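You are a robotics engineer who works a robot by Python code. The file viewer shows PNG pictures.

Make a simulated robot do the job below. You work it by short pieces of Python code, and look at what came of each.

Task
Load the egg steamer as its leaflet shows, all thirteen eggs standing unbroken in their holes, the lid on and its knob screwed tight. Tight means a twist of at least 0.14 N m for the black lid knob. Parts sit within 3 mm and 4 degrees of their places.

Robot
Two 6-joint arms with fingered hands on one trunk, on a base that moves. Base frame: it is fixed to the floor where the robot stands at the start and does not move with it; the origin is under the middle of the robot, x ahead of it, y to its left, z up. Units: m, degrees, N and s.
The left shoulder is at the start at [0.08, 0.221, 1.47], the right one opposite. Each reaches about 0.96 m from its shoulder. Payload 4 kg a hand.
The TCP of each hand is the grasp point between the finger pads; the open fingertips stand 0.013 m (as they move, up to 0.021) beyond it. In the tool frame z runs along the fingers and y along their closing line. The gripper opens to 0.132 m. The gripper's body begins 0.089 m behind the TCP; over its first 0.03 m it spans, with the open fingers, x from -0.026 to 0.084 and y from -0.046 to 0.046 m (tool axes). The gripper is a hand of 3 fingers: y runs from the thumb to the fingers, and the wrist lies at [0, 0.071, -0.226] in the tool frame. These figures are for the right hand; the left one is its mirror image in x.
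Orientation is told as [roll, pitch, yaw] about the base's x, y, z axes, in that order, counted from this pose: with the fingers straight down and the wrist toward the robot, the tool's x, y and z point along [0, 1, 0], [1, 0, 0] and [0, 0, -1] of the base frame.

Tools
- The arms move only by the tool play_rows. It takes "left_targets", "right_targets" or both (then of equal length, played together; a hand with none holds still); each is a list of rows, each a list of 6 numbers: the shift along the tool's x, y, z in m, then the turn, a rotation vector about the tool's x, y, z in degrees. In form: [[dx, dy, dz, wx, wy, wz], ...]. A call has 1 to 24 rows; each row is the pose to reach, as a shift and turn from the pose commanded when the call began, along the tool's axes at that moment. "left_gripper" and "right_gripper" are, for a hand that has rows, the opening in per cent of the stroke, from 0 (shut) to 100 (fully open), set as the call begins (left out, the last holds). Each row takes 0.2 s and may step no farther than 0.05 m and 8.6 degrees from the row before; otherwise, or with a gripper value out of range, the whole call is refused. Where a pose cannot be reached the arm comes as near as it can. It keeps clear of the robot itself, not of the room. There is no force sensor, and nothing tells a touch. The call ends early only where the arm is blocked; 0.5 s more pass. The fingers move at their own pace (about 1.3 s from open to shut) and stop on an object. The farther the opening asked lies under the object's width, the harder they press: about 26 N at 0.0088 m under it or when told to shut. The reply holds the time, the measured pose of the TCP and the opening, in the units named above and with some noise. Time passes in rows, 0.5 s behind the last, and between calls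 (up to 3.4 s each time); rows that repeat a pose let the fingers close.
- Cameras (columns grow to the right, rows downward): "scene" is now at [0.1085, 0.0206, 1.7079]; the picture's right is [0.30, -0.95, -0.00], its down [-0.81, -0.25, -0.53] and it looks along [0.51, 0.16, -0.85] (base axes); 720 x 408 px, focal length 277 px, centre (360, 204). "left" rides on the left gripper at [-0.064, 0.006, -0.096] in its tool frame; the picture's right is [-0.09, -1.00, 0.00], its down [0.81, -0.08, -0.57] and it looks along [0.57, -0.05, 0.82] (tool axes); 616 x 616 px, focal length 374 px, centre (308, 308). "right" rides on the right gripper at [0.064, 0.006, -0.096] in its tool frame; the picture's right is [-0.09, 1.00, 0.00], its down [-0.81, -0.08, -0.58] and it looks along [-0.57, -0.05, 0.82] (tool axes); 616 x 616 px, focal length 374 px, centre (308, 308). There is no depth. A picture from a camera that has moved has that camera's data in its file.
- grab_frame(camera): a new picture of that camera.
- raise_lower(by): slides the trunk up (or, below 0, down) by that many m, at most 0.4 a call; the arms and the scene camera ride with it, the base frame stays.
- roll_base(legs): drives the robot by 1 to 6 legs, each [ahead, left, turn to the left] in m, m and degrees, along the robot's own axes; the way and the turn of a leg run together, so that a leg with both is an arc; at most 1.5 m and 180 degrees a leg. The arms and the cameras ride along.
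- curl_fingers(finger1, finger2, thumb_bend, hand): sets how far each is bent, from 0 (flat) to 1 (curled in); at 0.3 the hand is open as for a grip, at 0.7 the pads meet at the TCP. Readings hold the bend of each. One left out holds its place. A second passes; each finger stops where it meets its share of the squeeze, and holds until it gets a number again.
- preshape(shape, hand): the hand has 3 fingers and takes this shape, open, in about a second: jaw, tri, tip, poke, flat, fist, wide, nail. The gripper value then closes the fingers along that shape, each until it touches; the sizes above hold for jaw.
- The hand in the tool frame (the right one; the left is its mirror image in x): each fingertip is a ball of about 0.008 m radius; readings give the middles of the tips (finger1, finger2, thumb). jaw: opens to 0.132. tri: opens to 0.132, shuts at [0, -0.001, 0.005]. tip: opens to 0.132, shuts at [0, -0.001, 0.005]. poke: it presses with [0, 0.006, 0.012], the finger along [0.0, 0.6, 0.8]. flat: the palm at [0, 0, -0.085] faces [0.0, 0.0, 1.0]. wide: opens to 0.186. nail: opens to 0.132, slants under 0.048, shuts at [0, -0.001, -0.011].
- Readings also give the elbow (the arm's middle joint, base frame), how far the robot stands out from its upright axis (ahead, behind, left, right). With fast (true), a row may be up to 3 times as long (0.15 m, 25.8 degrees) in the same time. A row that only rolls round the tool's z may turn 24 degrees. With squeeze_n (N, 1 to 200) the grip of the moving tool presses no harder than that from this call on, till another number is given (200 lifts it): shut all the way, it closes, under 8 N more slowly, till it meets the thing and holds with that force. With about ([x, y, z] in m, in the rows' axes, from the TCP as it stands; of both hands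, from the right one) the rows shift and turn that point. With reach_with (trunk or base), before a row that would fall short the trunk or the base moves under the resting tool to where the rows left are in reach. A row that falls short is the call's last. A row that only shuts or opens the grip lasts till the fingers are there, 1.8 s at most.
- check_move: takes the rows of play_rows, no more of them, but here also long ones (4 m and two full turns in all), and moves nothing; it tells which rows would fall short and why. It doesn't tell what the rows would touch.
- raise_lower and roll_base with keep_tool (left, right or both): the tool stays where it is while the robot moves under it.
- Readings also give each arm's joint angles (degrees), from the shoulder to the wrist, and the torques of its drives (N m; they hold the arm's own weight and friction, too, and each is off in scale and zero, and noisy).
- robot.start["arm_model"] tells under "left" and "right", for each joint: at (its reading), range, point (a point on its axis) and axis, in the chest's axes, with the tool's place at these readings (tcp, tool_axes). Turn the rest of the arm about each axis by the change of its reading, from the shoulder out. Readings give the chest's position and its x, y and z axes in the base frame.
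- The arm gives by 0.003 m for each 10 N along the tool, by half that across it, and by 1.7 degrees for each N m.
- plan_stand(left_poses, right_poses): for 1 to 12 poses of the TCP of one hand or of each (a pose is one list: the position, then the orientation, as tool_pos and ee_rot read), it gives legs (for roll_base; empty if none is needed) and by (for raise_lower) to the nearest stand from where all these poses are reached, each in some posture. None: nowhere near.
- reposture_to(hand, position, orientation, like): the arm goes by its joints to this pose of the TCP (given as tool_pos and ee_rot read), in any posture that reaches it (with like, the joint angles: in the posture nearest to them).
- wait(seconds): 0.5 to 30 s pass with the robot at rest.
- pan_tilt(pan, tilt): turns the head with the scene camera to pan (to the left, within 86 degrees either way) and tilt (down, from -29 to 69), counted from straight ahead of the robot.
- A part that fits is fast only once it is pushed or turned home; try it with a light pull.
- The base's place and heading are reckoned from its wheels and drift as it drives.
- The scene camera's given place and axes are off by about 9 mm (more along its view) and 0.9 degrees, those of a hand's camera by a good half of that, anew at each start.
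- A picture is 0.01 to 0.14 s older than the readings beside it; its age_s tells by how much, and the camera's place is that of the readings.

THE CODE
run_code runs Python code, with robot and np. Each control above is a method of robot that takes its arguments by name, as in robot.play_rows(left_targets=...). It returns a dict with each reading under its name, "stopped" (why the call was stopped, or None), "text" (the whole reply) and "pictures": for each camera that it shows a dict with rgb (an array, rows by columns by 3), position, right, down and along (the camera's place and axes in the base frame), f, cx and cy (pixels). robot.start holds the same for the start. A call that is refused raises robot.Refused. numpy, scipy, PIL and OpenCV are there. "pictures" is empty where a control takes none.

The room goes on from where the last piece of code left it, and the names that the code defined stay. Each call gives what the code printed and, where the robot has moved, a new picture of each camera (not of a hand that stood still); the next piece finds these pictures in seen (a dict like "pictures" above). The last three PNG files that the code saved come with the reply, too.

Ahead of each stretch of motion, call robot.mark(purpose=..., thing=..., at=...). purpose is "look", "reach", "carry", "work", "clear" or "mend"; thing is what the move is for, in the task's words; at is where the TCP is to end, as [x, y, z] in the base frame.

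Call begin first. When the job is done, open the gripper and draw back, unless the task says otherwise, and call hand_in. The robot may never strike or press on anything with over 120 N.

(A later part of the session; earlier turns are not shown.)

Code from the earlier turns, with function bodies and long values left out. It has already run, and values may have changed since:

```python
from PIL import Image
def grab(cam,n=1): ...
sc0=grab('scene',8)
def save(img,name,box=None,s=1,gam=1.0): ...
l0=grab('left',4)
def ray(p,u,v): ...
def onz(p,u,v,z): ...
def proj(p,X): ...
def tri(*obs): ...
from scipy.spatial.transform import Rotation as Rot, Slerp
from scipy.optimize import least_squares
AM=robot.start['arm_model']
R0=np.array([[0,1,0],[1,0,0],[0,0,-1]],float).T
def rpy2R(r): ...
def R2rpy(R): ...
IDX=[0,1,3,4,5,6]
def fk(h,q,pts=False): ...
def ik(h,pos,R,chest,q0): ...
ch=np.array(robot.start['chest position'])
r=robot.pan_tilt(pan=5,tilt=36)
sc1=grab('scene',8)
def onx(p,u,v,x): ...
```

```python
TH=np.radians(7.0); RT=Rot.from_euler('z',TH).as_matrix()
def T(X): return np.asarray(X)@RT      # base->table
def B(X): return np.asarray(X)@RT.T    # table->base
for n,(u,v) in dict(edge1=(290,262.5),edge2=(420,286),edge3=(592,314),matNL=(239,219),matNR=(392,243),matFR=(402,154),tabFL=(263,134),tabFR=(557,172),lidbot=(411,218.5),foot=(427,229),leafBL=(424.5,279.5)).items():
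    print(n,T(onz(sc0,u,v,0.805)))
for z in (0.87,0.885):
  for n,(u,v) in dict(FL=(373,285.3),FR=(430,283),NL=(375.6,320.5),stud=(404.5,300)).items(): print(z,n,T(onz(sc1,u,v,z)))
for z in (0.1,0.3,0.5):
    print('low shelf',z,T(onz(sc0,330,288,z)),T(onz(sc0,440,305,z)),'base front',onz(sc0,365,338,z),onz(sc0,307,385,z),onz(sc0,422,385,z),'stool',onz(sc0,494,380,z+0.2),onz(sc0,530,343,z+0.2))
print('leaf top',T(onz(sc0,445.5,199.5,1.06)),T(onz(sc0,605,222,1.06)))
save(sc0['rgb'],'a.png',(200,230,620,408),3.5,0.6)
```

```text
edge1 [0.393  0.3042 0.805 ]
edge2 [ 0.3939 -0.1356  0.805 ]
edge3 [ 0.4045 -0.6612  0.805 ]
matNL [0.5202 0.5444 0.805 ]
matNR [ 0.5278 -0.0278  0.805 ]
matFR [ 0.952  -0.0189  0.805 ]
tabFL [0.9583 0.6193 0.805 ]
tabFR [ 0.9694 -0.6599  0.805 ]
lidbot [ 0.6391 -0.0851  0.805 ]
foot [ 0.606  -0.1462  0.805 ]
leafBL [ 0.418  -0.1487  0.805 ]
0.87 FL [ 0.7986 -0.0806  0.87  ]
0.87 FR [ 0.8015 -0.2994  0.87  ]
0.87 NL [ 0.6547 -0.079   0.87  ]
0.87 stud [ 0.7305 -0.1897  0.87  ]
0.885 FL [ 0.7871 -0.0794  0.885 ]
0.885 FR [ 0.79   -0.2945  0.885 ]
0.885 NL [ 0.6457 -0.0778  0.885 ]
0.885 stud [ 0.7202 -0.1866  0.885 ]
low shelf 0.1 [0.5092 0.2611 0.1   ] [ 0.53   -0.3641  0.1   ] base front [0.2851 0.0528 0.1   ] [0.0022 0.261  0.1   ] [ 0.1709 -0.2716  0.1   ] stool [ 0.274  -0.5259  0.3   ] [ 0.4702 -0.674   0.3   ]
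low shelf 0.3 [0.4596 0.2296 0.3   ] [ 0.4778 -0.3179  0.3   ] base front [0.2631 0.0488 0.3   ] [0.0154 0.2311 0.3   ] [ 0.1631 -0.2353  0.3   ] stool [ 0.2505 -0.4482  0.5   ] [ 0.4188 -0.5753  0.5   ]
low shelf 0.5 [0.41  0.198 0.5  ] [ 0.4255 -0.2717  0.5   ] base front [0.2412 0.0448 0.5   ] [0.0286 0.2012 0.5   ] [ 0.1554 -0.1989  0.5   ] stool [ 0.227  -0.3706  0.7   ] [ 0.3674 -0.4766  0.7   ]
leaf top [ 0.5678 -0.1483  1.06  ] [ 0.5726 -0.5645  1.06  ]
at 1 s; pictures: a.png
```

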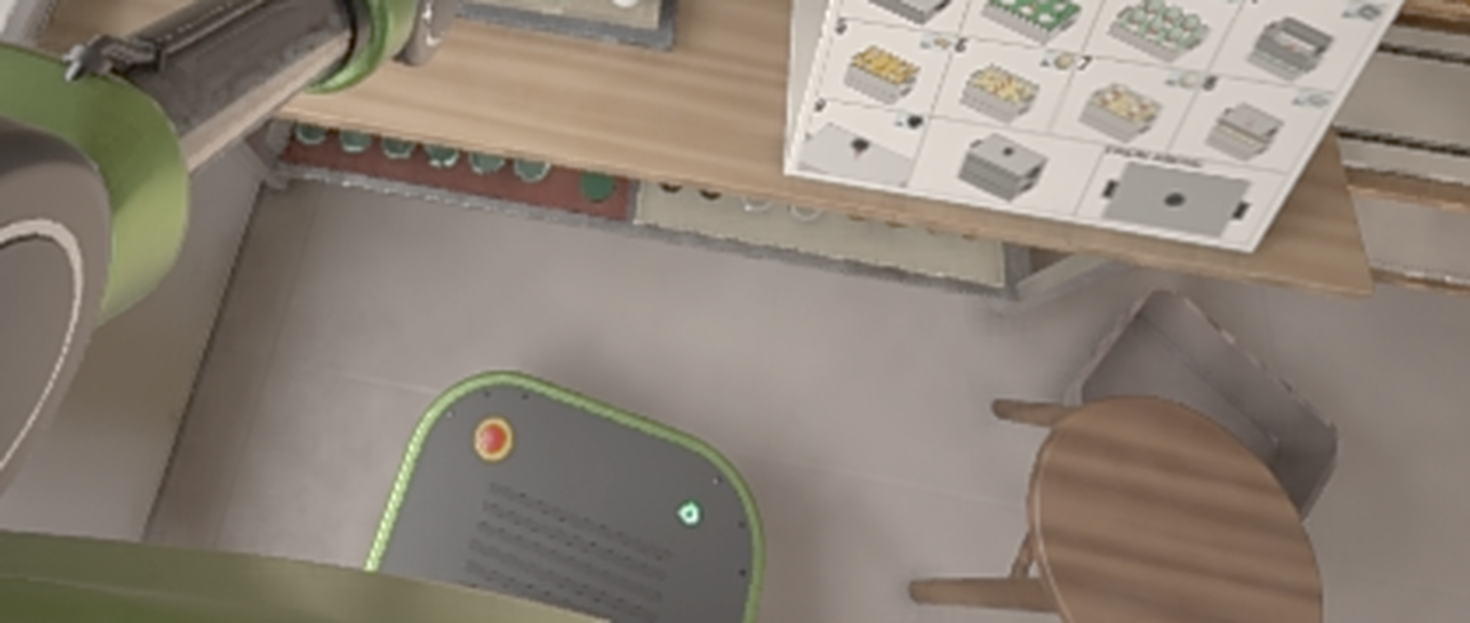

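```python
def RTt(yaw,roll=0,pitch=0):
    # tool orientation given in the table frame: yaw about z, then roll about u, pitch about v
    return RT@Rot.from_euler('y',pitch,degrees=True).as_matrix()@Rot.from_euler('x',roll,degrees=True).as_matrix()@Rot.from_euler('z',yaw,degrees=True).as_matrix()@R0
uu,vv=np.meshgrid(np.linspace(0,1,16),np.linspace(0,1,43))
LEAF=B(np.c_[0.418+0.152*uu.ravel(),-0.148-0.42*vv.ravel(),0.805+0.257*uu.ravel()])
def segd(a,b,P):
    t=np.clip((P-a)@(b-a)/((b-a)@(b-a)),0,1); return np.linalg.norm(P-a-t[:,None]*(b-a),axis=1).min()
def clear(h,q,c,Rc=np.eye(3)):
    p,R,P=fk(h,q,True); P=P@Rc.T+c; p=Rc@p+c; R=Rc@R
    return min(segd(P[3],P[3]+1e-3,LEAF)-0.06,segd(P[4],P[5],LEAF)-0.042,segd(P[5],P[6],LEAF)-0.05,segd(P[6],p-0.1*R[:,2],LEAF)-0.05)
def best(h,pt,R,c,seeds):
    out=[]
    for s in seeds:
        q,e=ik(h,B(pt),R,c,s); out.append((e,q))
    e,q=min(out,key=lambda a:a[0]); return q,e
for dx,dy in ((0.11,-0.05),):
  for z in (1.58,1.52,1.47,1.42,1.37):
    c=np.array([dx,dy,z]); print('stand',c)
    for name,pt,R in [('pick',(0.712,-0.187,0.875),RTt(0)),('pick r15',(0.712,-0.187,0.875),RTt(0,15)),('pick -r15',(0.712,-0.187,0.875),RTt(0,-15)),('lift',(0.712,-0.187,0.92),RTt(0)),('down',(0.72,-0.46,0.83),RTt(0)),('down30',(0.74,-0.45,0.83),RTt(30)),('top',(0.712,-0.187,0.96),RTt(0))]:
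        q,e=best('right',pt,R,c,[[0,50,0,25,0,-110,0]])
        print('  ',name,q.round(0),round(e,1),round(clear('right',q,c),3))
```

```text
stand [ 0.11 -0.05  1.58]
   pick [-16.  45.   0.  12.   6. -85.   7.] 16.7 0.053
   pick r15 [-12.  45.   0.  12.  14. -85.  -4.] 16.6 0.054
   pick -r15 [-21.  45.   0.  12.  -2. -85.  18.] 19.4 0.046
   lift [-16.  49.   0.  12.   6. -92.   8.] 10.9 0.065
   down [  8.  43.   0.  12. -10. -75. -11.] 27.2 0.031
   down30 [  5.  42.   0.  12. -26. -69. -29.] 27.8 0.043
   top [-16.  52.   0.  12.   6. -99.   8.] 6.3 0.074
stand [ 0.11 -0.05  1.52]
   pick [-16.  50.   0.  12.   6. -95.   8.] 9.1 0.08
   pick r15 [-11.  49.   0.  12.  14. -95.  -3.] 8.9 0.082
   pick -r15 [-21.  50.   0.  12.  -2. -95.  19.] 11.9 0.072
   lift [ -16.   53.    0.   12.    6. -102.    9.] 4.2 0.085
   down [  8.  47.   0.  12. -10. -84. -12.] 18.6 0.051
   down30 [  4.  47.   0.  12. -25. -78. -32.] 18.9 0.054
   top [ -16.   56.    0.   12.    6. -108.    9.] 0.3 0.091
stand [ 0.11 -0.05  1.47]
   pick [ -16.   54.    0.   12.    6. -103.    9.] 3.7 0.079
   pick r15 [ -11.   53.    0.   12.   15. -102.   -3.] 3.3 0.074
   pick -r15 [ -21.   54.    0.   12.   -2. -103.   19.] 6.5 0.074
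   lift [ -16.   52.    0.   23.    7. -114.   10.] 0.0 0.095
   down [  8.  51.   0.  12. -10. -92. -13.] 12.4 0.047
   down30 [  4.  51.   0.  12. -25. -85. -34.] 12.6 0.049
   top [ -16.   65.    0.    2.    6. -109.    9.] 3.4 0.102
stand [ 0.11 -0.05  1.42]
   pick [ -16.   53.    0.   22.    7. -115.   10.] 0.5 0.05
   pick r15 [ -11.   51.    0.   23.   16. -115.   -0.] 0.9 0.043
   pick -r15 [ -21.   57.    0.   12.   -2. -110.   20.] 1.7 0.063
   lift [ -16.   66.    0.    2.    6. -111.    9.] 4.2 0.111
   down [   8.   55.    0.   12.  -10. -100.  -14.] 7.1 0.039
   down30 [  4.  55.   0.  12. -25. -93. -36.] 7.2 0.041
   top [ -16.   69.    0.    2.    7. -115.   10.] 7.3 0.115
stand [ 0.11 -0.05  1.37]
   pick [ -16.   66.    0.    2.    6. -112.    9.] 4.6 0.074
   pick r15 [ -11.   65.    0.    2.   15. -111.   -2.] 5.2 0.069
   pick -r15 [ -21.   66.    0.    2.   -2. -112.   20.] 1.8 0.068
   lift [ -16.   69.    0.    2.    7. -115.   10.] 8.7 0.101
   down [   8.   58.    0.   12.  -10. -108.  -15.] 2.5 0.027
   down30 [   4.   58.    0.   12.  -25. -100.  -39.] 2.5 0.029
   top [ -17.   72.    0.    2.    7. -115.   12.] 15.6 0.122
at 1 s; pictures: none, as the robot has not moved
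```

```python
def seeds(h): return [[0,30,0,60,a,-80,b] for a,b in ((30,100),(-30,-100),(0,160),(0,-160))]
for dx,dy,z in ((0.11,0.0,1.47),(0.11,0.0,1.40),(0.11,-0.06,1.47),(0.11,-0.06,1.42)):
    c=np.array([dx,dy,z]); print('stand',c)
    for name,pt,R in [('lid180',(0.712,-0.187,0.875),RTt(180)),('lid180 r-15',(0.712,-0.187,0.875),RTt(180,-15)),('lid180 r-25',(0.712,-0.187,0.875),RTt(180,-25)),('lid0 r-25',(0.712,-0.187,0.875),RTt(0,-25)),
        ('lidpark',(0.58,0.49,0.83),RTt(270)),('lidpark90',(0.58,0.49,0.83),RTt(90)),('tier',(0.85,0.13,0.885),RTt(180,0)),('tier r15',(0.85,0.13,0.885),RTt(180,-15)),('tierpan',(0.712,-0.187,0.92),RTt(180,-15)),
        ('yel',(0.73,0.465,0.85),RTt(180)),('grn',(0.59,0.33,0.85),RTt(180)),('rackpan',(0.712,-0.1,0.86),RTt(90)),('hole NR',(0.68,-0.25,0.86),RTt(135)),('hole NR45',(0.68,-0.25,0.86),RTt(45)),('hole FR',(0.745,-0.25,0.86),RTt(135)),('hole FR45',(0.745,-0.25,0.86),RTt(45)),('egg near',(0.57,0.1,0.85),RTt(135)),('egg near hi',(0.57,0.1,0.97),RTt(135))]:
        q,e=best('left',pt,R,c,seeds('left'))
        print('  ',name,q.round(0),round(e,1),round(clear('left',q,c),3))
```

```text
stand [0.11 0.   1.47]
   lid180 [ -35.   34.    0.   48.  -32.  -55. -126.] 0.0 0.01
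   lid180 r-15 [ -30.   26.    0.   60.  -18.  -47. -130.] 0.0 0.026
   lid180 r-25 [ -27.   23.    0.   64.   -8.  -41. -133.] 0.0 0.043
   lid0 r-25 [-20.  52.   0.  12.  35. -90.  11.] 6.3 0.098
   lidpark [  38.    8.    0.   80.  -36.  -69. -114.] 0.0 0.413
   lidpark90 [  52.   23.    0.   59.   29. -110.   49.] 0.0 0.47
   tier [   0.   33.    0.   53.   -6.  -46. -170.] 0.0 0.265
   tier r15 [  7.  33.   0.  50.  22. -44. 172.] 3.9 0.311
   tierpan [ -30.   26.    0.   69.  -16.  -55. -133.] 0.0 0.051
   yel [ 38.  23.   0.  62.  24. -52. 140.] 0.0 0.429
   grn [ 30.  -7.   0. 100.  17. -57. 152.] 0.0 0.405
   rackpan [-17.  29.   0.  55.  39. -70. 105.] 0.0 0.113
   hole NR [-36.  36.   0.  43.   7. -39. 172.] 2.8 -0.002
   hole NR45 [ -31.   53.    0.   12. -138.   70. -114.] 8.2 0.053
   hole FR [-33.  52.   0.  12.   9. -22. 167.] 3.7 0.04
   hole FR45 [ -28.   53.    0.   12. -138.   65. -118.] 18.2 0.077
   egg near [ -2. -11.   0. 104.  25. -62. 138.] 0.0 0.204
   egg near hi [ -2.  -8.   0. 122.  23. -80. 147.] 0.0 0.198
stand [0.11 0.   1.4 ]
   lid180 [ -35.   32.    0.   63.  -28.  -66. -134.] 0.0 -0.006
   lid180 r-15 [ -30.   26.    0.   73.  -16.  -59. -134.] 0.0 0.021
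   lid180 r-25 [ -27.   22.    0.   77.   -7.  -53. -135.] 0.0 0.043
   lid0 r-25 [ -20.   52.    0.   24.   37. -104.   18.] 0.0 0.115
   lidpark [  38.    7.    0.   92.  -34.  -79. -121.] 0.0 0.393
   lidpark90 [  51.   19.    0.   76. -148.  115. -123.] 7.1 0.441
   tier [   0.   31.    0.   66.   -5.  -58. -172.] 0.0 0.26
   tier r15 [   5.   30.    0.   67.    9.  -57. -172.] 3.2 0.292
   tierpan [ -30.   26.    0.   79.  -15.  -66. -136.] 0.0 0.042
   yel [ 38.  22.   0.  75.  21. -64. 145.] 0.0 0.413
   grn [ 30.  -7.   0. 112.  16. -68. 156.] 0.0 0.392
   rackpan [-17.  27.   0.  69.  36. -80. 113.] 0.0 0.113
   hole NR [-35.  33.   0.  60.   6. -53. 172.] 4.1 -0.019
   hole NR45 [ -31.   58.    0.   12. -140.   79. -109.] 1.1 0.051
   hole FR [-32.  45.   0.  39.   5. -44. 172.] 0.0 0.013
   hole FR45 [ -28.   59.    0.   12. -140.   74. -113.] 11.0 0.074
   egg near [ -2. -10.   0. 115.  23. -72. 143.] 0.0 0.204
   egg near hi [ -2.  -4.   0. 130.  22. -92. 152.] 0.0 0.198
stand [ 0.11 -0.06  1.47]
   lid180 [ -30.   27.    0.   60.  -27.  -57. -134.] 0.0 0.002
   lid180 r-15 [ -24.   21.    0.   68.  -13.  -49. -138.] 0.0 0.02
   lid180 r-25 [ -21.   18.    0.   70.   -1.  -43. -142.] 0.0 0.043
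   lid0 r-25 [-15.  52.   0.  12.  33. -95.   7.] 3.1 0.108
   lidpark [  44.   14.    0.   72.  -35.  -64. -117.] 0.0 0.384
   lidpark90 [  55.   35.    0.   39. -154.  105. -139.] 0.0 0.467
   tier [   5.   33.    0.   51.   -7.  -45. -172.] 3.8 0.239
   tier r15 [ 12.  34.   0.  49.  21. -45. 171.] 0.0 0.283
   tierpan [ -24.   21.    0.   76.  -12.  -56. -140.] 0.0 0.046
   yel [ 43.  32.   0.  48.  29. -50. 131.] 0.0 0.41
   grn [ 38.  -2.   0.  95.  23. -60. 143.] 0.0 0.373
   rackpan [-11.  26.   0.  60.  39. -75. 101.] 0.0 0.113
   hole NR [-32.  28.   0.  57.   6. -45. 171.] 0.0 -0.011
   hole NR45 [ -26.   52.    0.   12. -140.   76. -116.] 2.9 0.056
   hole FR [-28.  42.   0.  32.  12. -35. 162.] 0.0 0.024
   hole FR45 [ -23.   53.    0.   12. -140.   71. -120.] 13.2 0.076
   egg near [  9. -10.   0. 103.  31. -67. 127.] 0.0 0.204
   egg near hi [  9.  -8.   0. 121.  28. -85. 138.] 0.0 0.198
stand [ 0.11 -0.06  1.42]
   lid180 [ -30.   26.    0.   69.  -25.  -64. -139.] 0.0 -0.01
   lid180 r-15 [ -24.   21.    0.   77.  -11.  -57. -140.] 0.0 0.017
   lid180 r-25 [ -21.   18.    0.   79.   -1.  -51. -143.] 0.0 0.042
   lid0 r-25 [ -15.   46.    0.   32.   35. -109.   15.] 0.0 0.1
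   lidpark [  44.   14.    0.   81.  -33.  -71. -123.] 0.0 0.368
   lidpark90 [  55.   31.    0.   54. -152.  115. -133.] 0.0 0.444
   tier [   5.   32.    0.   62.   -7.  -54. -172.] 4.7 0.232
   tier r15 [ 12.  33.   0.  59.  21. -54. 172.] 1.9 0.28
   tierpan [ -24.   21.    0.   84.  -11.  -64. -142.] 0.0 0.039
   yel [ 43.  30.   0.  60.  26. -59. 137.] 0.0 0.395
   grn [ 38.  -2.   0. 103.  21. -67. 147.] 0.0 0.355
   rackpan [-11.  25.   0.  70.  38. -82. 107.] 0.0 0.113
   hole NR [-32.  26.   0.  67.   5. -54. 172.] 0.0 -0.023
   hole NR45 [-26.  46.   0.  32.  39. -89.  73.] 0.0 0.028
   hole FR [-28.  37.   0.  49.   9. -47. 166.] 0.0 0.001
   hole FR45 [ -23.   57.    0.   12. -141.   78. -117.] 8.0 0.072
   egg near [  9. -10.   0. 111.  29. -74. 132.] 0.0 0.204
   egg near hi [  9.  -5.   0. 127.  28. -93. 142.] 0.0 0.198
at 1 s; pictures: none, as the robot has not moved
```

```python
def RTy(yaw,tilt=0):
    # yaw in the table frame, then a tilt about the closing line (tool y)
    return RT@Rot.from_euler('z',yaw,degrees=True).as_matrix()@R0@Rot.from_euler('y',tilt,degrees=True).as_matrix()
def bestc(h,pt,R,c,Rc,sd):
    out=[]
    for s in sd:
        q,e=ik(h,Rc.T@(B(pt)-c),Rc.T@R,np.zeros(3),s); out.append((e,q))
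    e,q=min(out,key=lambda a:a[0]); return q,e
print(T(RTy(180,15)[:,2]))
for bu,bv,hd,z in ((0.085,0.01,-15,1.50),(0.085,0.04,-15,1.45)):
    c=B([bu,bv,z]); Rc=Rot.from_euler('z',hd,degrees=True).as_matrix(); print('stand',c)
    for name,pt,R in [('lid180',(0.712,-0.187,0.875),RTy(180)),('lid180 15',(0.712,-0.187,0.875),RTy(180,15)),('lid180 25',(0.712,-0.187,0.875),RTy(180,25)),('lid0 -25',(0.712,-0.187,0.875),RTy(0,-25)),
        ('lidpark',(0.58,0.49,0.83),RTy(270,20)),('tier',(0.85,0.13,0.885),RTy(180,0)),('tier -15',(0.85,0.13,0.885),RTy(180,-15)),('tierpan',(0.712,-0.187,0.92),RTy(180,0)),
        ('yel',(0.73,0.465,0.85),RTy(180)),('grn',(0.59,0.33,0.85),RTy(180)),('rackpan',(0.712,-0.1,0.86),RTy(90)),('hole NR',(0.68,-0.25,0.86),RTy(135)),('hole NR t',(0.68,-0.25,0.86),RTy(135,20)),('hole NR90',(0.68,-0.25,0.86),RTy(90)),('hole NR45',(0.68,-0.25,0.86),RTy(45)),('hole FR',(0.745,-0.25,0.86),RTy(135)),('hole FR45',(0.745,-0.25,0.86),RTy(45)),('egg near',(0.57,0.1,0.85),RTy(135)),('egg near hi',(0.57,0.1,0.97),RTy(135))]:
        q,e=bestc('left',pt,R,c,Rc,seeds('left'))
        print('  ',name,q.round(0),round(e,1),round(clear('left',q,c,Rc),3))
```

```text
[-0.     -0.2588 -0.9659]
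stand [0.0831 0.0203 1.5   ]
   lid180 [ -21.   30.    0.   51.  -33.  -54. -124.] 0.0 0.013
   lid180 15 [ -16.   22.    0.   62.  -20.  -45. -127.] 0.0 0.027
   lid180 25 [ -13.   18.    0.   65.   -9.  -38. -131.] 0.0 0.043
   lid0 -25 [ -6.  49.   0.  12.  35. -89.   9.] 4.7 0.103
   lidpark [  63.   -3.    0.   86.  -26.  -45. -112.] 0.0 0.402
   tier [  16.   28.    0.   56.   -6.  -44. -171.] 0.0 0.264
   tier -15 [  10.   30.    0.   50.  -28.  -46. -160.] 0.0 0.225
   tierpan [ -21.   28.    0.   61.  -30.  -61. -129.] 0.0 0.045
   yel [ 55.  21.   0.  60.  27. -50. 135.] 0.0 0.421
   grn [ 49. -10.   0.  98.  21. -53. 146.] 0.0 0.397
   rackpan [ -3.  24.   0.  57.  39. -68. 104.] 0.0 0.113
   hole NR [-21.  31.   0.  45.   7. -37. 172.] 3.5 0.001
   hole NR t [-15.  34.   0.  38.  35. -38. 158.] 0.0 0.038
   hole NR90 [-18.  38.   0.  33.  40. -51. 110.] 0.0 0.03
   hole NR45 [ -17.   50.    0.   12. -138.   68. -115.] 6.7 0.059
   hole FR [-18.  49.   0.  12.   8. -20. 169.] 2.1 0.047
   hole FR45 [ -14.   51.    0.   12. -138.   64. -119.] 16.4 0.086
   egg near [ 14. -14.   0. 102.  28. -57. 134.] 0.0 0.204
   egg near hi [ 14. -14.   0. 122.  24. -75. 143.] 0.0 0.198
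stand [0.0795 0.0501 1.45  ]
   lid180 [ -23.   32.    0.   55.  -31.  -61. -126.] 0.0 0.006
   lid180 15 [ -19.   24.    0.   67.  -20.  -53. -127.] 0.0 0.026
   lid180 25 [ -16.   20.    0.   71.  -11.  -46. -129.] 0.0 0.043
   lid0 -25 [ -8.  53.   0.  12.  37. -93.  14.] 1.5 0.114
   lidpark [  59.   -7.    0.   98.  -26.  -54. -112.] 0.0 0.407
   tier [  13.   27.    0.   65.   -8.  -53. -168.] 0.0 0.269
   tier -15 [   7.   30.    0.   60.  -26.  -55. -162.] 0.0 0.228
   tierpan [ -23.   31.    0.   64.  -29.  -68. -130.] 0.0 0.037
   yel [ 52.  17.   0.  75.  22. -58. 143.] 0.0 0.422
   grn [ 44. -12.   0. 108.  16. -59. 155.] 0.0 0.408
   rackpan [ -6.  25.   0.  64.  37. -72. 111.] 0.0 0.113
   hole NR [ -26.   33.    0.   51.   -6.  -44. -172.] 3.0 -0.011
   hole NR t [-17.  34.   0.  46.  28. -44. 168.] 0.0 0.036
   hole NR90 [-20.  39.   0.  41.  35. -56. 118.] 0.0 0.023
   hole NR45 [ -19.   54.    0.   12. -138.   72. -110.] 4.4 0.059
   hole FR [-20.  58.   0.   2.   6. -21. 172.] 0.5 0.053
   hole FR45 [ -16.   55.    0.   12. -138.   68. -115.] 14.0 0.084
   egg near [  8. -14.   0. 110.  22. -62. 144.] 0.0 0.204
   egg near hi [  8. -11.   0. 128.  20. -82. 152.] 0.0 0.198
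at 1 s; pictures: none, as the robot has not moved
```

```python
from scipy.interpolate import CubicSpline, PchipInterpolator
ST={'last':r}
def upd(r):
    ST['last']=r
    if r.get('stopped'): print('STOPPED:',r['stopped'])
    return r
def cur(h='left'):
    r=ST['last']; return np.array(r[h+'_tool_pos']),rpy2R(r[h+'_ee_rot'])
def chest():
    r=ST['last']; return np.array(r['chest position']),np.array(r['chest axes']).T
def ang(Ra,Rb): return np.degrees(Rot.from_matrix(Ra.T@Rb).magnitude())
def dense(wps,rad=0.04,n=60):
    # polyline through waypoints (pos,R) with rounded corners
    P=[np.array(w[0],float) for w in wps]; Rs=Rot.from_matrix([w[1] for w in wps])
    L=[max(np.linalg.norm(P[i+1]-P[i]),ang(wps[i][1],wps[i+1][1])*0.005,1e-5) for i in range(len(P)-1)]
    s=np.r_[0,np.cumsum(L)]; ss=np.linspace(0,s[-1],n*len(L)+1)
    sl=Slerp(s,Rs); lin=lambda t: np.array([np.interp(t,s,np.array(P)[:,k]) for k in range(3)])
    pos=np.array([lin(t) for t in ss]); Q=[sl(min(t,s[-1])) for t in ss]
    for i in range(1,len(P)-1):
        d=min(rad,L[i-1]/2,L[i]/2)
        a,b=lin(s[i]-d),lin(s[i]+d); qa,qb=sl(s[i]-d),sl(min(s[i]+d,s[-1])); qm=Rs[i]
        for j in np.where(abs(ss-s[i])<d)[0]:
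            t=(ss[j]-s[i]+d)/(2*d); pos[j]=(1-t)**2*a+2*t*(1-t)*P[i]+t*t*b
            Q[j]=qm*Rot.from_rotvec((1-t)**2*(qm.inv()*qa).as_rotvec()+t*t*(qm.inv()*qb).as_rotvec())
    return pos,Rot.concatenate(Q)
def plan(wps,v=0.04,w=7.5,rad=0.04,ramp=2.0,h='left',start=None):
    pos,Q=dense([start or cur(h)]+list(wps),rad)
    ds=np.maximum(np.linalg.norm(np.diff(pos,axis=0),axis=1)/v,np.degrees((Q[:-1].inv()*Q[1:]).magnitude())/w)+1e-9
    s=np.r_[0,np.cumsum(ds)]; S_=s[-1]
    N=max(int(np.ceil(S_+ramp)),2)
    tt=np.linspace(0,N,N*20+1); rr=min(ramp,N/2)
    vel=np.minimum(1,np.minimum(tt,N-tt)/rr); c=np.r_[0,np.cumsum((vel[1:]+vel[:-1])/2)]; c=c/c[-1]*S_
    sl=Slerp(s,Q); out=[]
    for k in range(1,N+1):
        t=min(c[k*20],S_); out.append((np.array([np.interp(t,s,pos[:,i]) for i in range(3)]),sl(t).as_matrix()))
    return out
def torows(path,p0,Rr):
    return [list(map(float,np.r_[Rr.T@(p-p0),np.degrees(Rot.from_matrix(Rr.T@R).as_rotvec())])) for p,R in path]
def sim(path,h='left',q0=None,cc=None,verbose=True):
    c,Rc=cc or chest(); q=np.array(q0 if q0 is not None else ST['last'][h+'_joint angles'],float); worst=0;cl=9;Q=[];jump=0
    for p,R in path:
        qn,e=ik(h,Rc.T@(p+[0,0,0.005]-c),Rc.T@R,np.zeros(3),q); jump=max(jump,abs(qn-q).max()); q=qn
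        worst=max(worst,e); cl=min(cl,clear(h,q,c-[0,0,0.005],Rc)); Q.append(q)
    Q=np.array(Q)
    if verbose: print('rows',len(path),'err',round(worst,1),'leaflet clear',round(cl,3),'jump',round(jump),'qend',q.round(0),'min',Q.min(0).round(0),'max',Q.max(0).round(0))
    return worst,cl,q
def show(h='left'):
    r=ST['last']; p,R=cur(h)
    print('t',r['clock'],'TCP(table)',T(p),'rpy(table)',R2rpy(RT.T@R).round(1),'w',r[h+'_width'],'q',r[h+'_joint angles'],'chest z',r['chest position'][2])
def play(path,grip=None,h='left',start=None,**kw):
    p0,Rr=start or cur(h); n=len(path); k=int(np.ceil(n/24)); sz=int(np.ceil(n/k))
    for i in range(0,n,sz):
        seg=path[i:i+sz]; a={h+'_targets':torows(seg,p0,Rr)}
        if grip is not None and i==0: a[h+'_gripper']=float(grip)
        r=upd(robot.play_rows(**a,**kw)); p0,Rr=seg[-1]; ST['cmd']=seg[-1]
        if r.get('stopped'): print(r['text']); break
    show(h); return r
def chk(path,h='left'):
    print(robot.check_move(**{h+'_targets':torows(path[:24],*cur(h))})['text'])
p0,Rr=cur()
path=plan([(p0+[-0.01,0,0.05],Rr),(B([0.66,0.2,1.03]),RTy(-115))])
sim(path); chk(path)
```

```text
rows 18 err 3.6 leaflet clear 0.26 jump 9 qend [  -1.   27.    0.   88.  -38.  -99. -119.] min [  -1.   27.    0.   58.  -38. -115. -119.] max [  0.  37.   0.  88.  -0. -99.   0.]
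left hand would fall short: row 4, 5, 6, 7, 8, 9, 10 (row 4: joint 5 at its end (1 is at the shoulder); short by 0.008 m and 7.0 degrees; another posture of the arm reaches the last pose; with reach_with the robot looks for a place from which the rows are in reach)
left fingertips at the last pose, as now bent (base frame): [[0.595, 0.214, 1.026], [0.618, 0.207, 1.026], [0.652, 0.352, 1.027]]
at 1 s; pictures: scene
```

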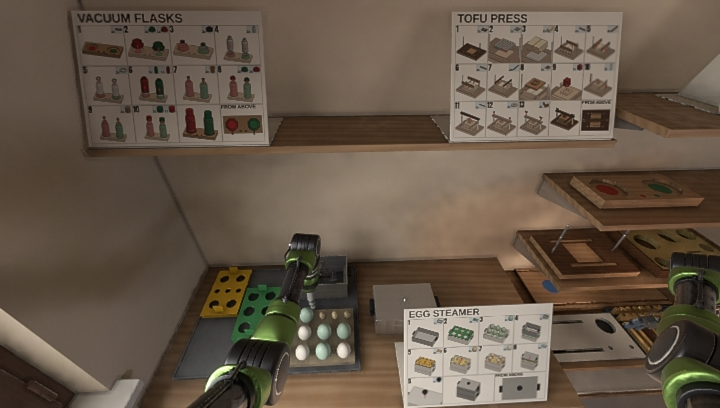

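```python
path=plan([(p0+[-0.005,0,0.04],Rr),(B([0.70,0.17,1.0]),RTt(-65,0,-24)),(B([0.66,0.2,1.03]),RTy(-115))])
e,cl,q=sim(path)
txt=robot.check_move(left_targets=torows(path,*cur()))['text']; print(txt)
if e<0.5 and 'short' not in txt.split('\n')[0].replace('no row','') :
    robot.mark(purpose='reach',thing='lid',at=list(map(float,path[-1][0])))
    r=play(path)
    l1=grab('left',3); save(l1['rgb'],'a.png',None,2,0.75)
```

```text
rows 18 err 0.0 leaflet clear 0.258 jump 8 qend [  -1.   27.    0.   88.  -38.  -99. -119.] min [  -4.   27.    0.   57.  -40. -114. -119.] max [ -0.  37.   0.  88.  -0. -99.   0.]
every row is in reach
left fingertips at the last pose, as now bent (base frame): [[0.595, 0.214, 1.026], [0.618, 0.207, 1.026], [0.652, 0.352, 1.027]]
t 6.0 TCP(table) [0.659  0.2013 1.0316] rpy(table) [   0.2    0.1 -114.9] w 0.1323 q [-0.7, 25.7, 0.0, 89.3, -38.3, -98.3, -118.6] chest z 1.4696
at 6 s; pictures: scene, left, a.png
```

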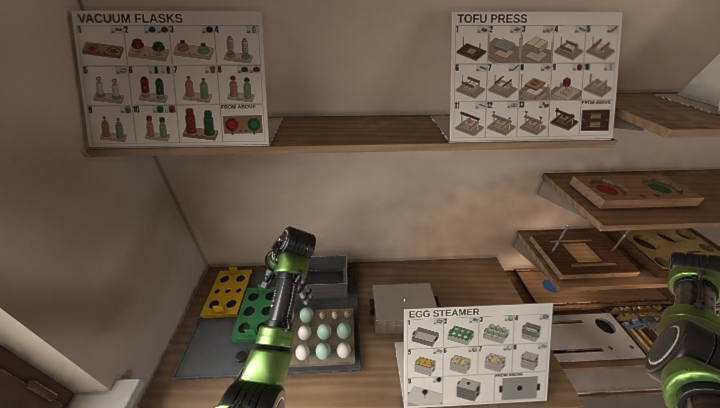

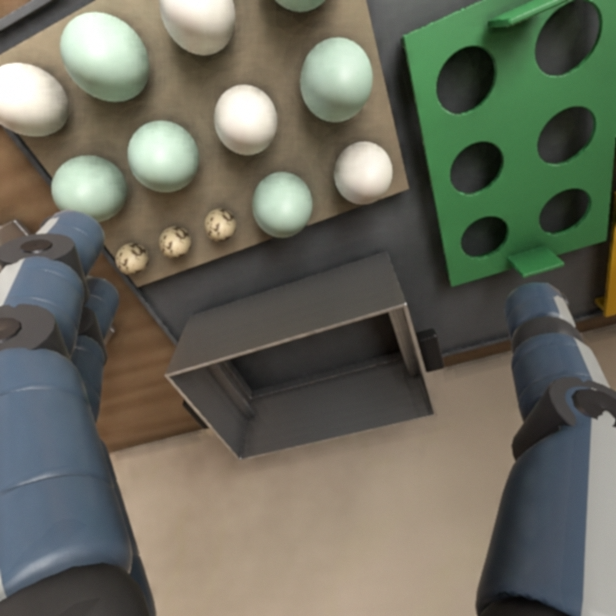

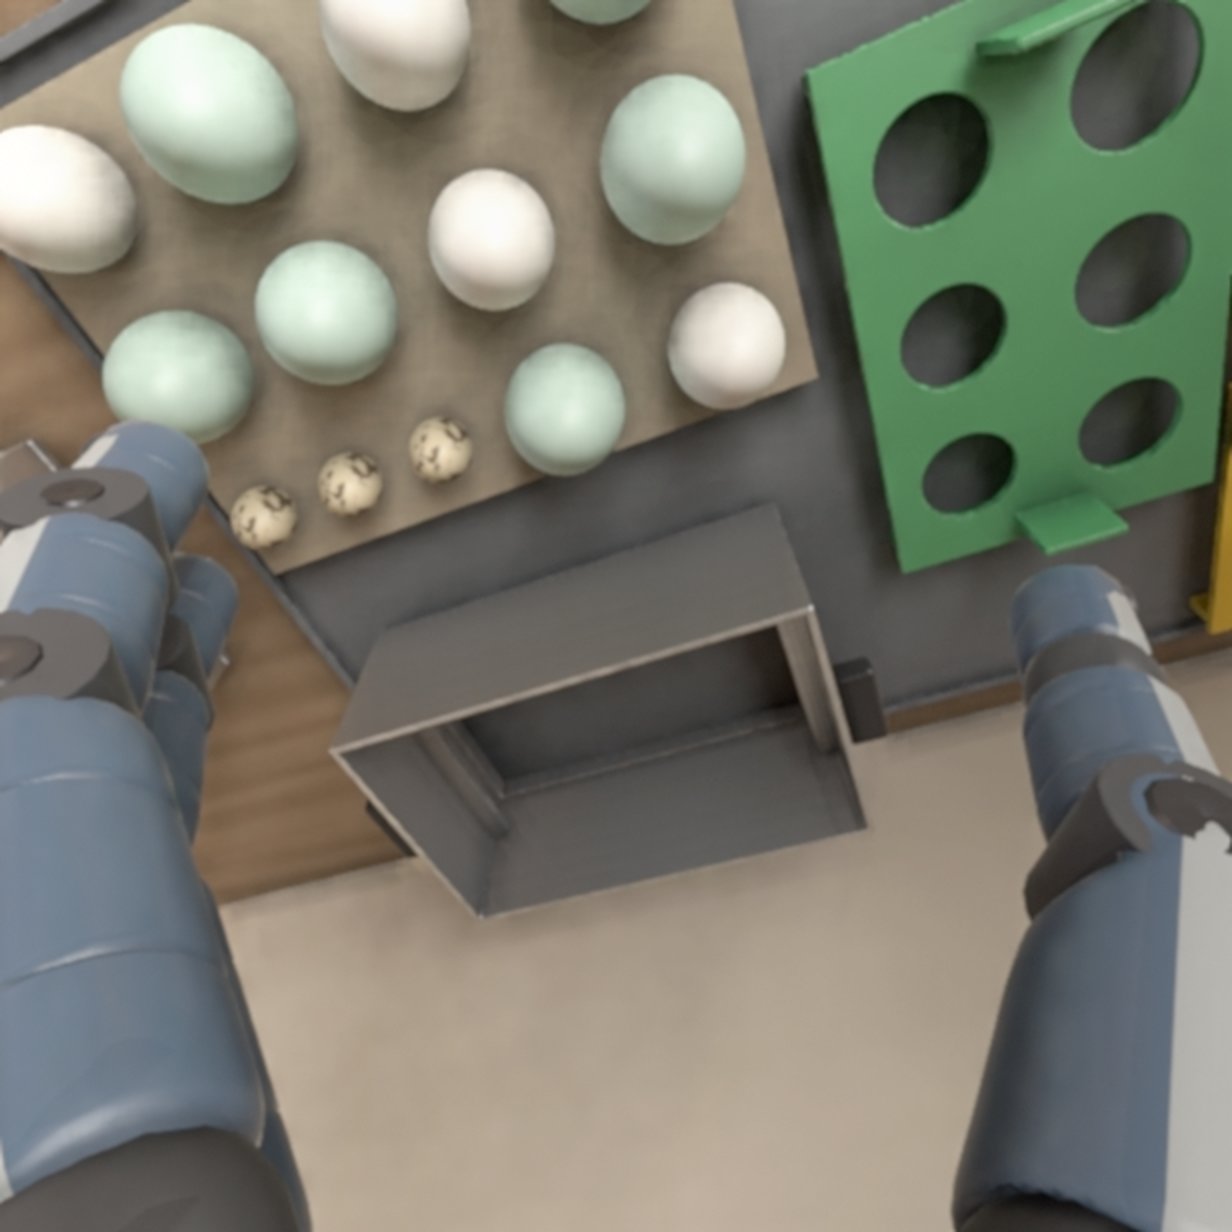

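```python
PICS={'l0':l0,'l1':l1,'sc0':sc0,'sc1':sc1}
l0['tool']=(np.array(robot.start['left_tool_pos']),rpy2R(robot.start['left_ee_rot'])); l1['tool']=cur()
PICS['sc2']=grab('scene',6)
robot.mark(purpose='reach',thing='lid',at=[0.767,0.105,1.03])
r=upd(robot.roll_base(legs=[[0.085,0.005,-15]])); print(r['text'])
robot.mark(purpose='look',thing='egg steamer',at=list(map(float,cur()[0])))
r=upd(robot.pan_tilt(pan=27,tilt=50)); show()
def snap(name,n=3):
    p=grab('left',n); p['tool']=cur(); PICS[name]=p; return p
l2=snap('l2'); sc3=PICS['sc3']=grab('scene',6)
save(l2['rgb'],'a.png',None,2,0.75); save(sc3['rgb'],'b.png',(130,110,560,360),3.5,0.75)
```

```text
clock: 8.2
left_tool_pos: [0.7649, 0.1032, 1.0305]
left_ee_rot: [0.3, 0.1, -122.9]
left_width: 0.1323
left_shape: jaw
left_bend: [0.3, 0.3, 0.3]
left_fingertips: [[-0.012, 0.074, 0.005], [0.012, 0.0738, 0.0049], [-0.0002, -0.0744, 0.0044]]
left_joint angles: [-0.6, 25.6, 0.0, 89.4, -38.2, -98.3, -118.7]
left_joint torques: [-1.2, 16.57, -0.28, 6.05, -0.39, 0.25, -0.01]
left_elbow: [0.4102, 0.1357, 1.1484]
right_tool_pos: [0.4208, -0.8019, 1.0507]
right_ee_rot: [0.1, 0.0, -14.9]
right_width: 0.1318
right_shape: jaw
right_bend: [0.3, 0.3, 0.3]
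right_fingertips: [[0.0121, 0.0741, 0.005], [-0.0127, 0.0744, 0.0048], [0.0003, -0.0751, 0.0037]]
right_joint angles: [41.8, 64.0, 0.0, 22.2, -28.2, -115.3, -47.3]
right_joint torques: [-1.84, 35.16, 0.4, 6.27, -0.44, -0.37, 0.11]
right_elbow: [0.3013, -0.5369, 1.3418]
trunk travel left (down, up): [-0.722, 0.118]
robot x, y, heading: [0.0847, -0.0059, -14.8]
stands out: [0.669, 0.29, 0.366, 0.74]
chest position: [0.089, -0.0097, 1.4693]
chest axes: [[0.9664, -0.2571, -0.0028], [0.2571, 0.9664, 0.0011], [0.0024, -0.0018, 1.0]]
head pan, tilt: [5.1, 36.0]
t 9.5 TCP(table) [0.772  0.0088 1.0305] rpy(table) [   0.3    0.1 -129.9] w 0.1323 q [-0.6, 25.6, 0.0, 89.4, -38.2, -98.3, -118.7] chest z 1.4693
at 9 s; pictures: scene, right, left, a.png, b.png
```

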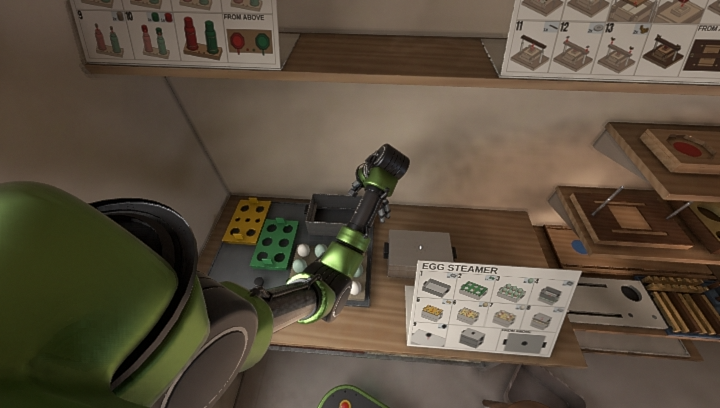

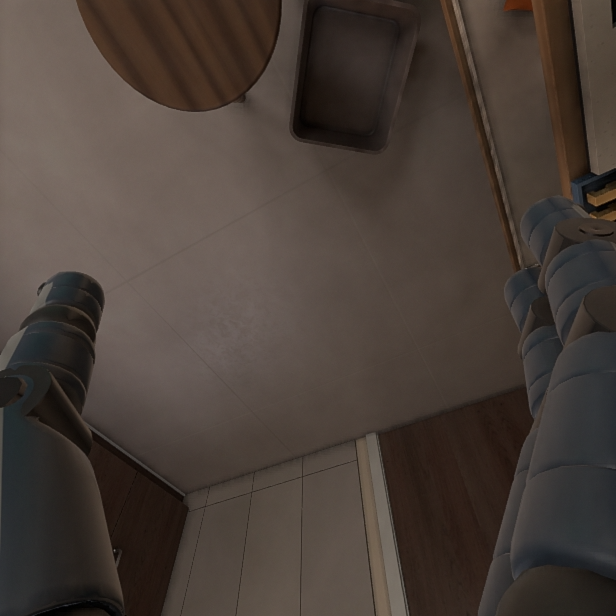

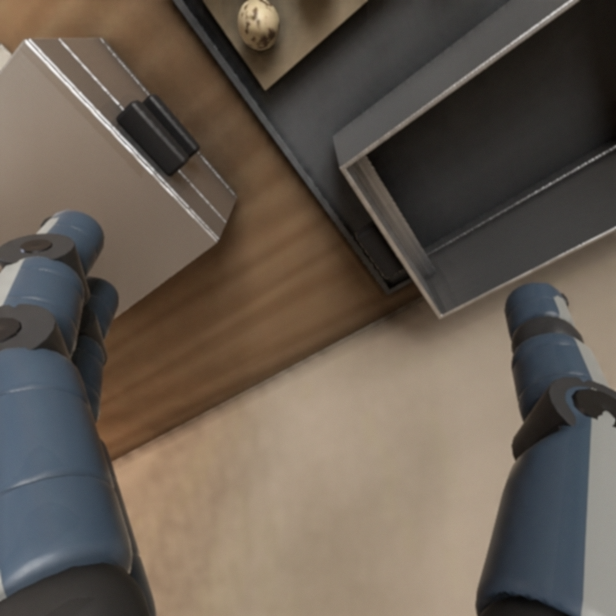

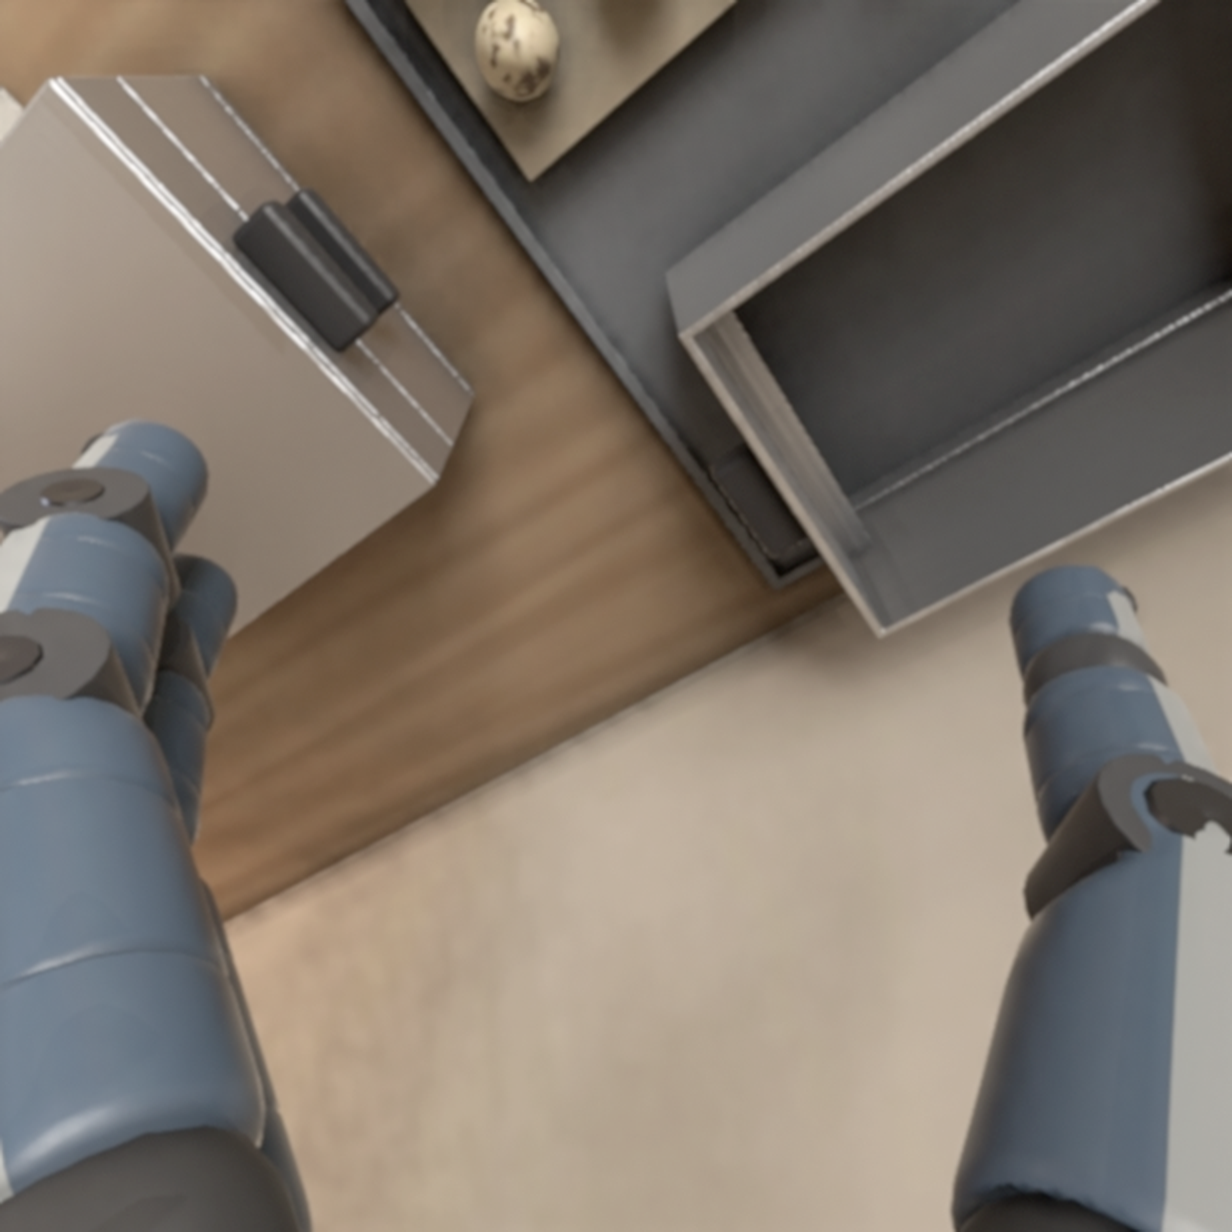

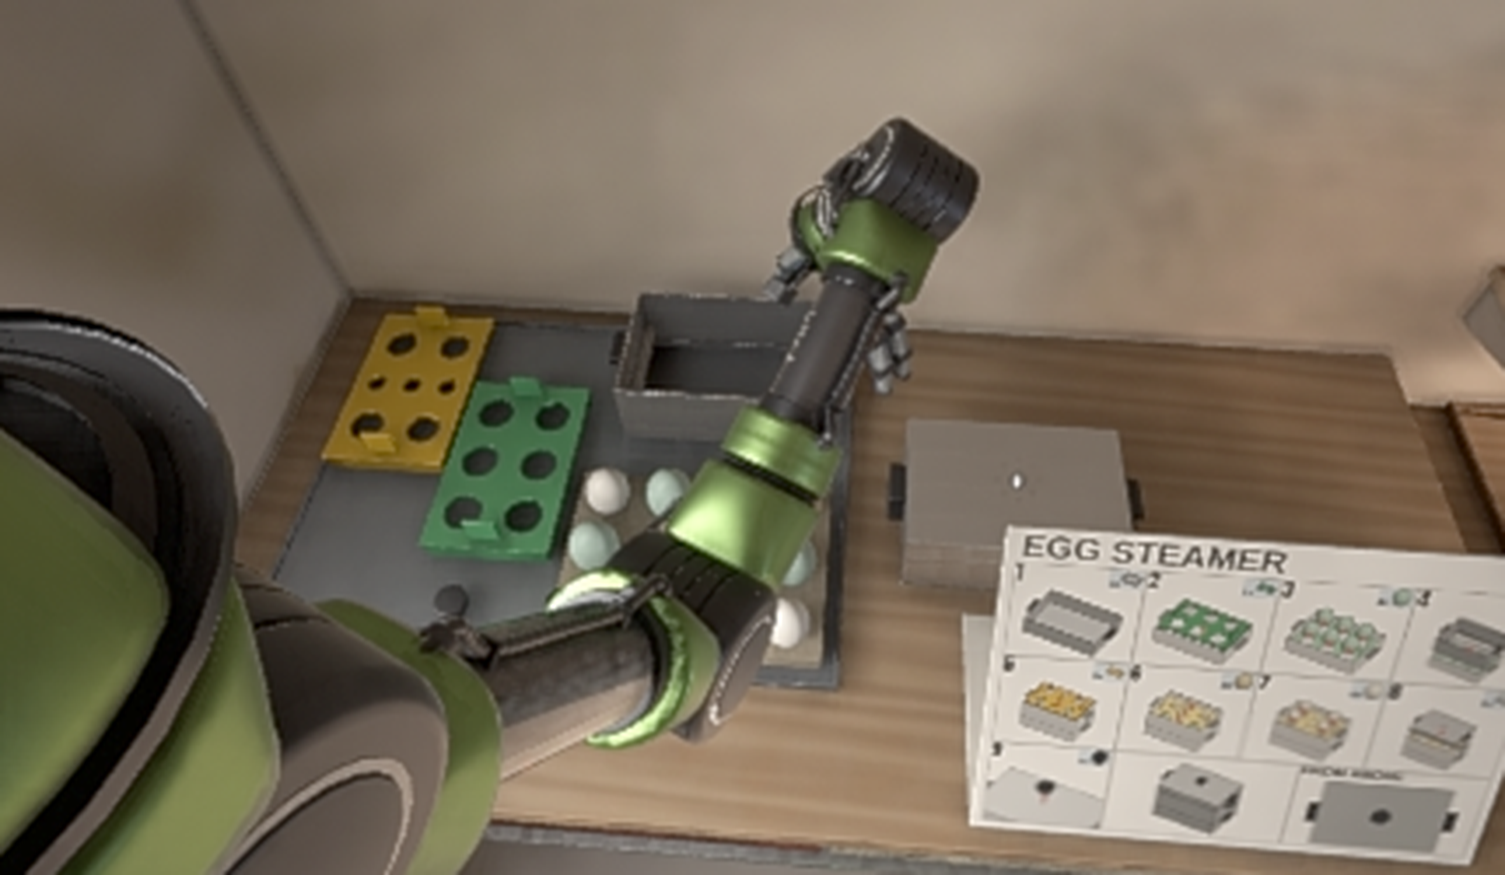

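```python
from PIL import ImageDraw
def patches(items,name,hw=14,s=9,gam=0.75,cols=6):
    W=2*hw*s; n=len(items); rows=(n+cols-1)//cols
    out=Image.new('RGB',(W*min(cols,n),W*rows))
    for i,(pn,lab,u,v) in enumerate(items):
        img=PICS[pn]['rgb']; img=(255*(img/255.)**gam).astype(np.uint8)
        u0,v0=int(round(u))-hw,int(round(v))-hw
        im=Image.fromarray(img).crop((u0,v0,u0+2*hw,v0+2*hw)).resize((W,W),Image.BICUBIC)
        d=ImageDraw.Draw(im); x,y=(u-u0)*s,(v-v0)*s
        for a,b in ((-18,-5),(5,18)):
            d.line([x+a,y,x+b,y],fill=(255,0,0)); d.line([x,y+a,x,y+b],fill=(255,0,0))
        d.text((3,3),f'{pn} {lab} {u:.1f},{v:.1f}',fill=(255,255,0)); d.rectangle([0,0,W-1,W-1],outline=(0,0,0))
        out.paste(im,(W*(i%cols),W*(i//cols)))
    out.save(name)
OBS=[('l0','tFL',144,348.5),('l0','tNL',313,417),('l1','tNR',165,375.5),('l1','tNL',406.5,303.5),('l1','tFL',434,414),('l1','tFR',241,459),('l2','tNR',339.5,167.5),('l2','tFR',441,318),
('l0','bFL',432,401.5),('l1','bFL',409,189),('l1','bFR',138.5,287.5),('l2','bFR',265.5,90),('l0','gFR',331,391),('l1','gFR',451.5,286.5),
('l0','gtabR',297,456),('l0','gtabL',301,478),('l1','gtabR',523.5,277),('l1','gtabL',564,263),
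('l1','tNRb',193,315),('l2','tNRb',333.5,136),('l2','lidNL',27,39),('l2','lidFL',218,242),('l2','panNLb',101.5,37.5),('l2','panFLb',236.5,197)]
patches(OBS,'a.png')
```

```text
at 9 s; pictures: a.png
```

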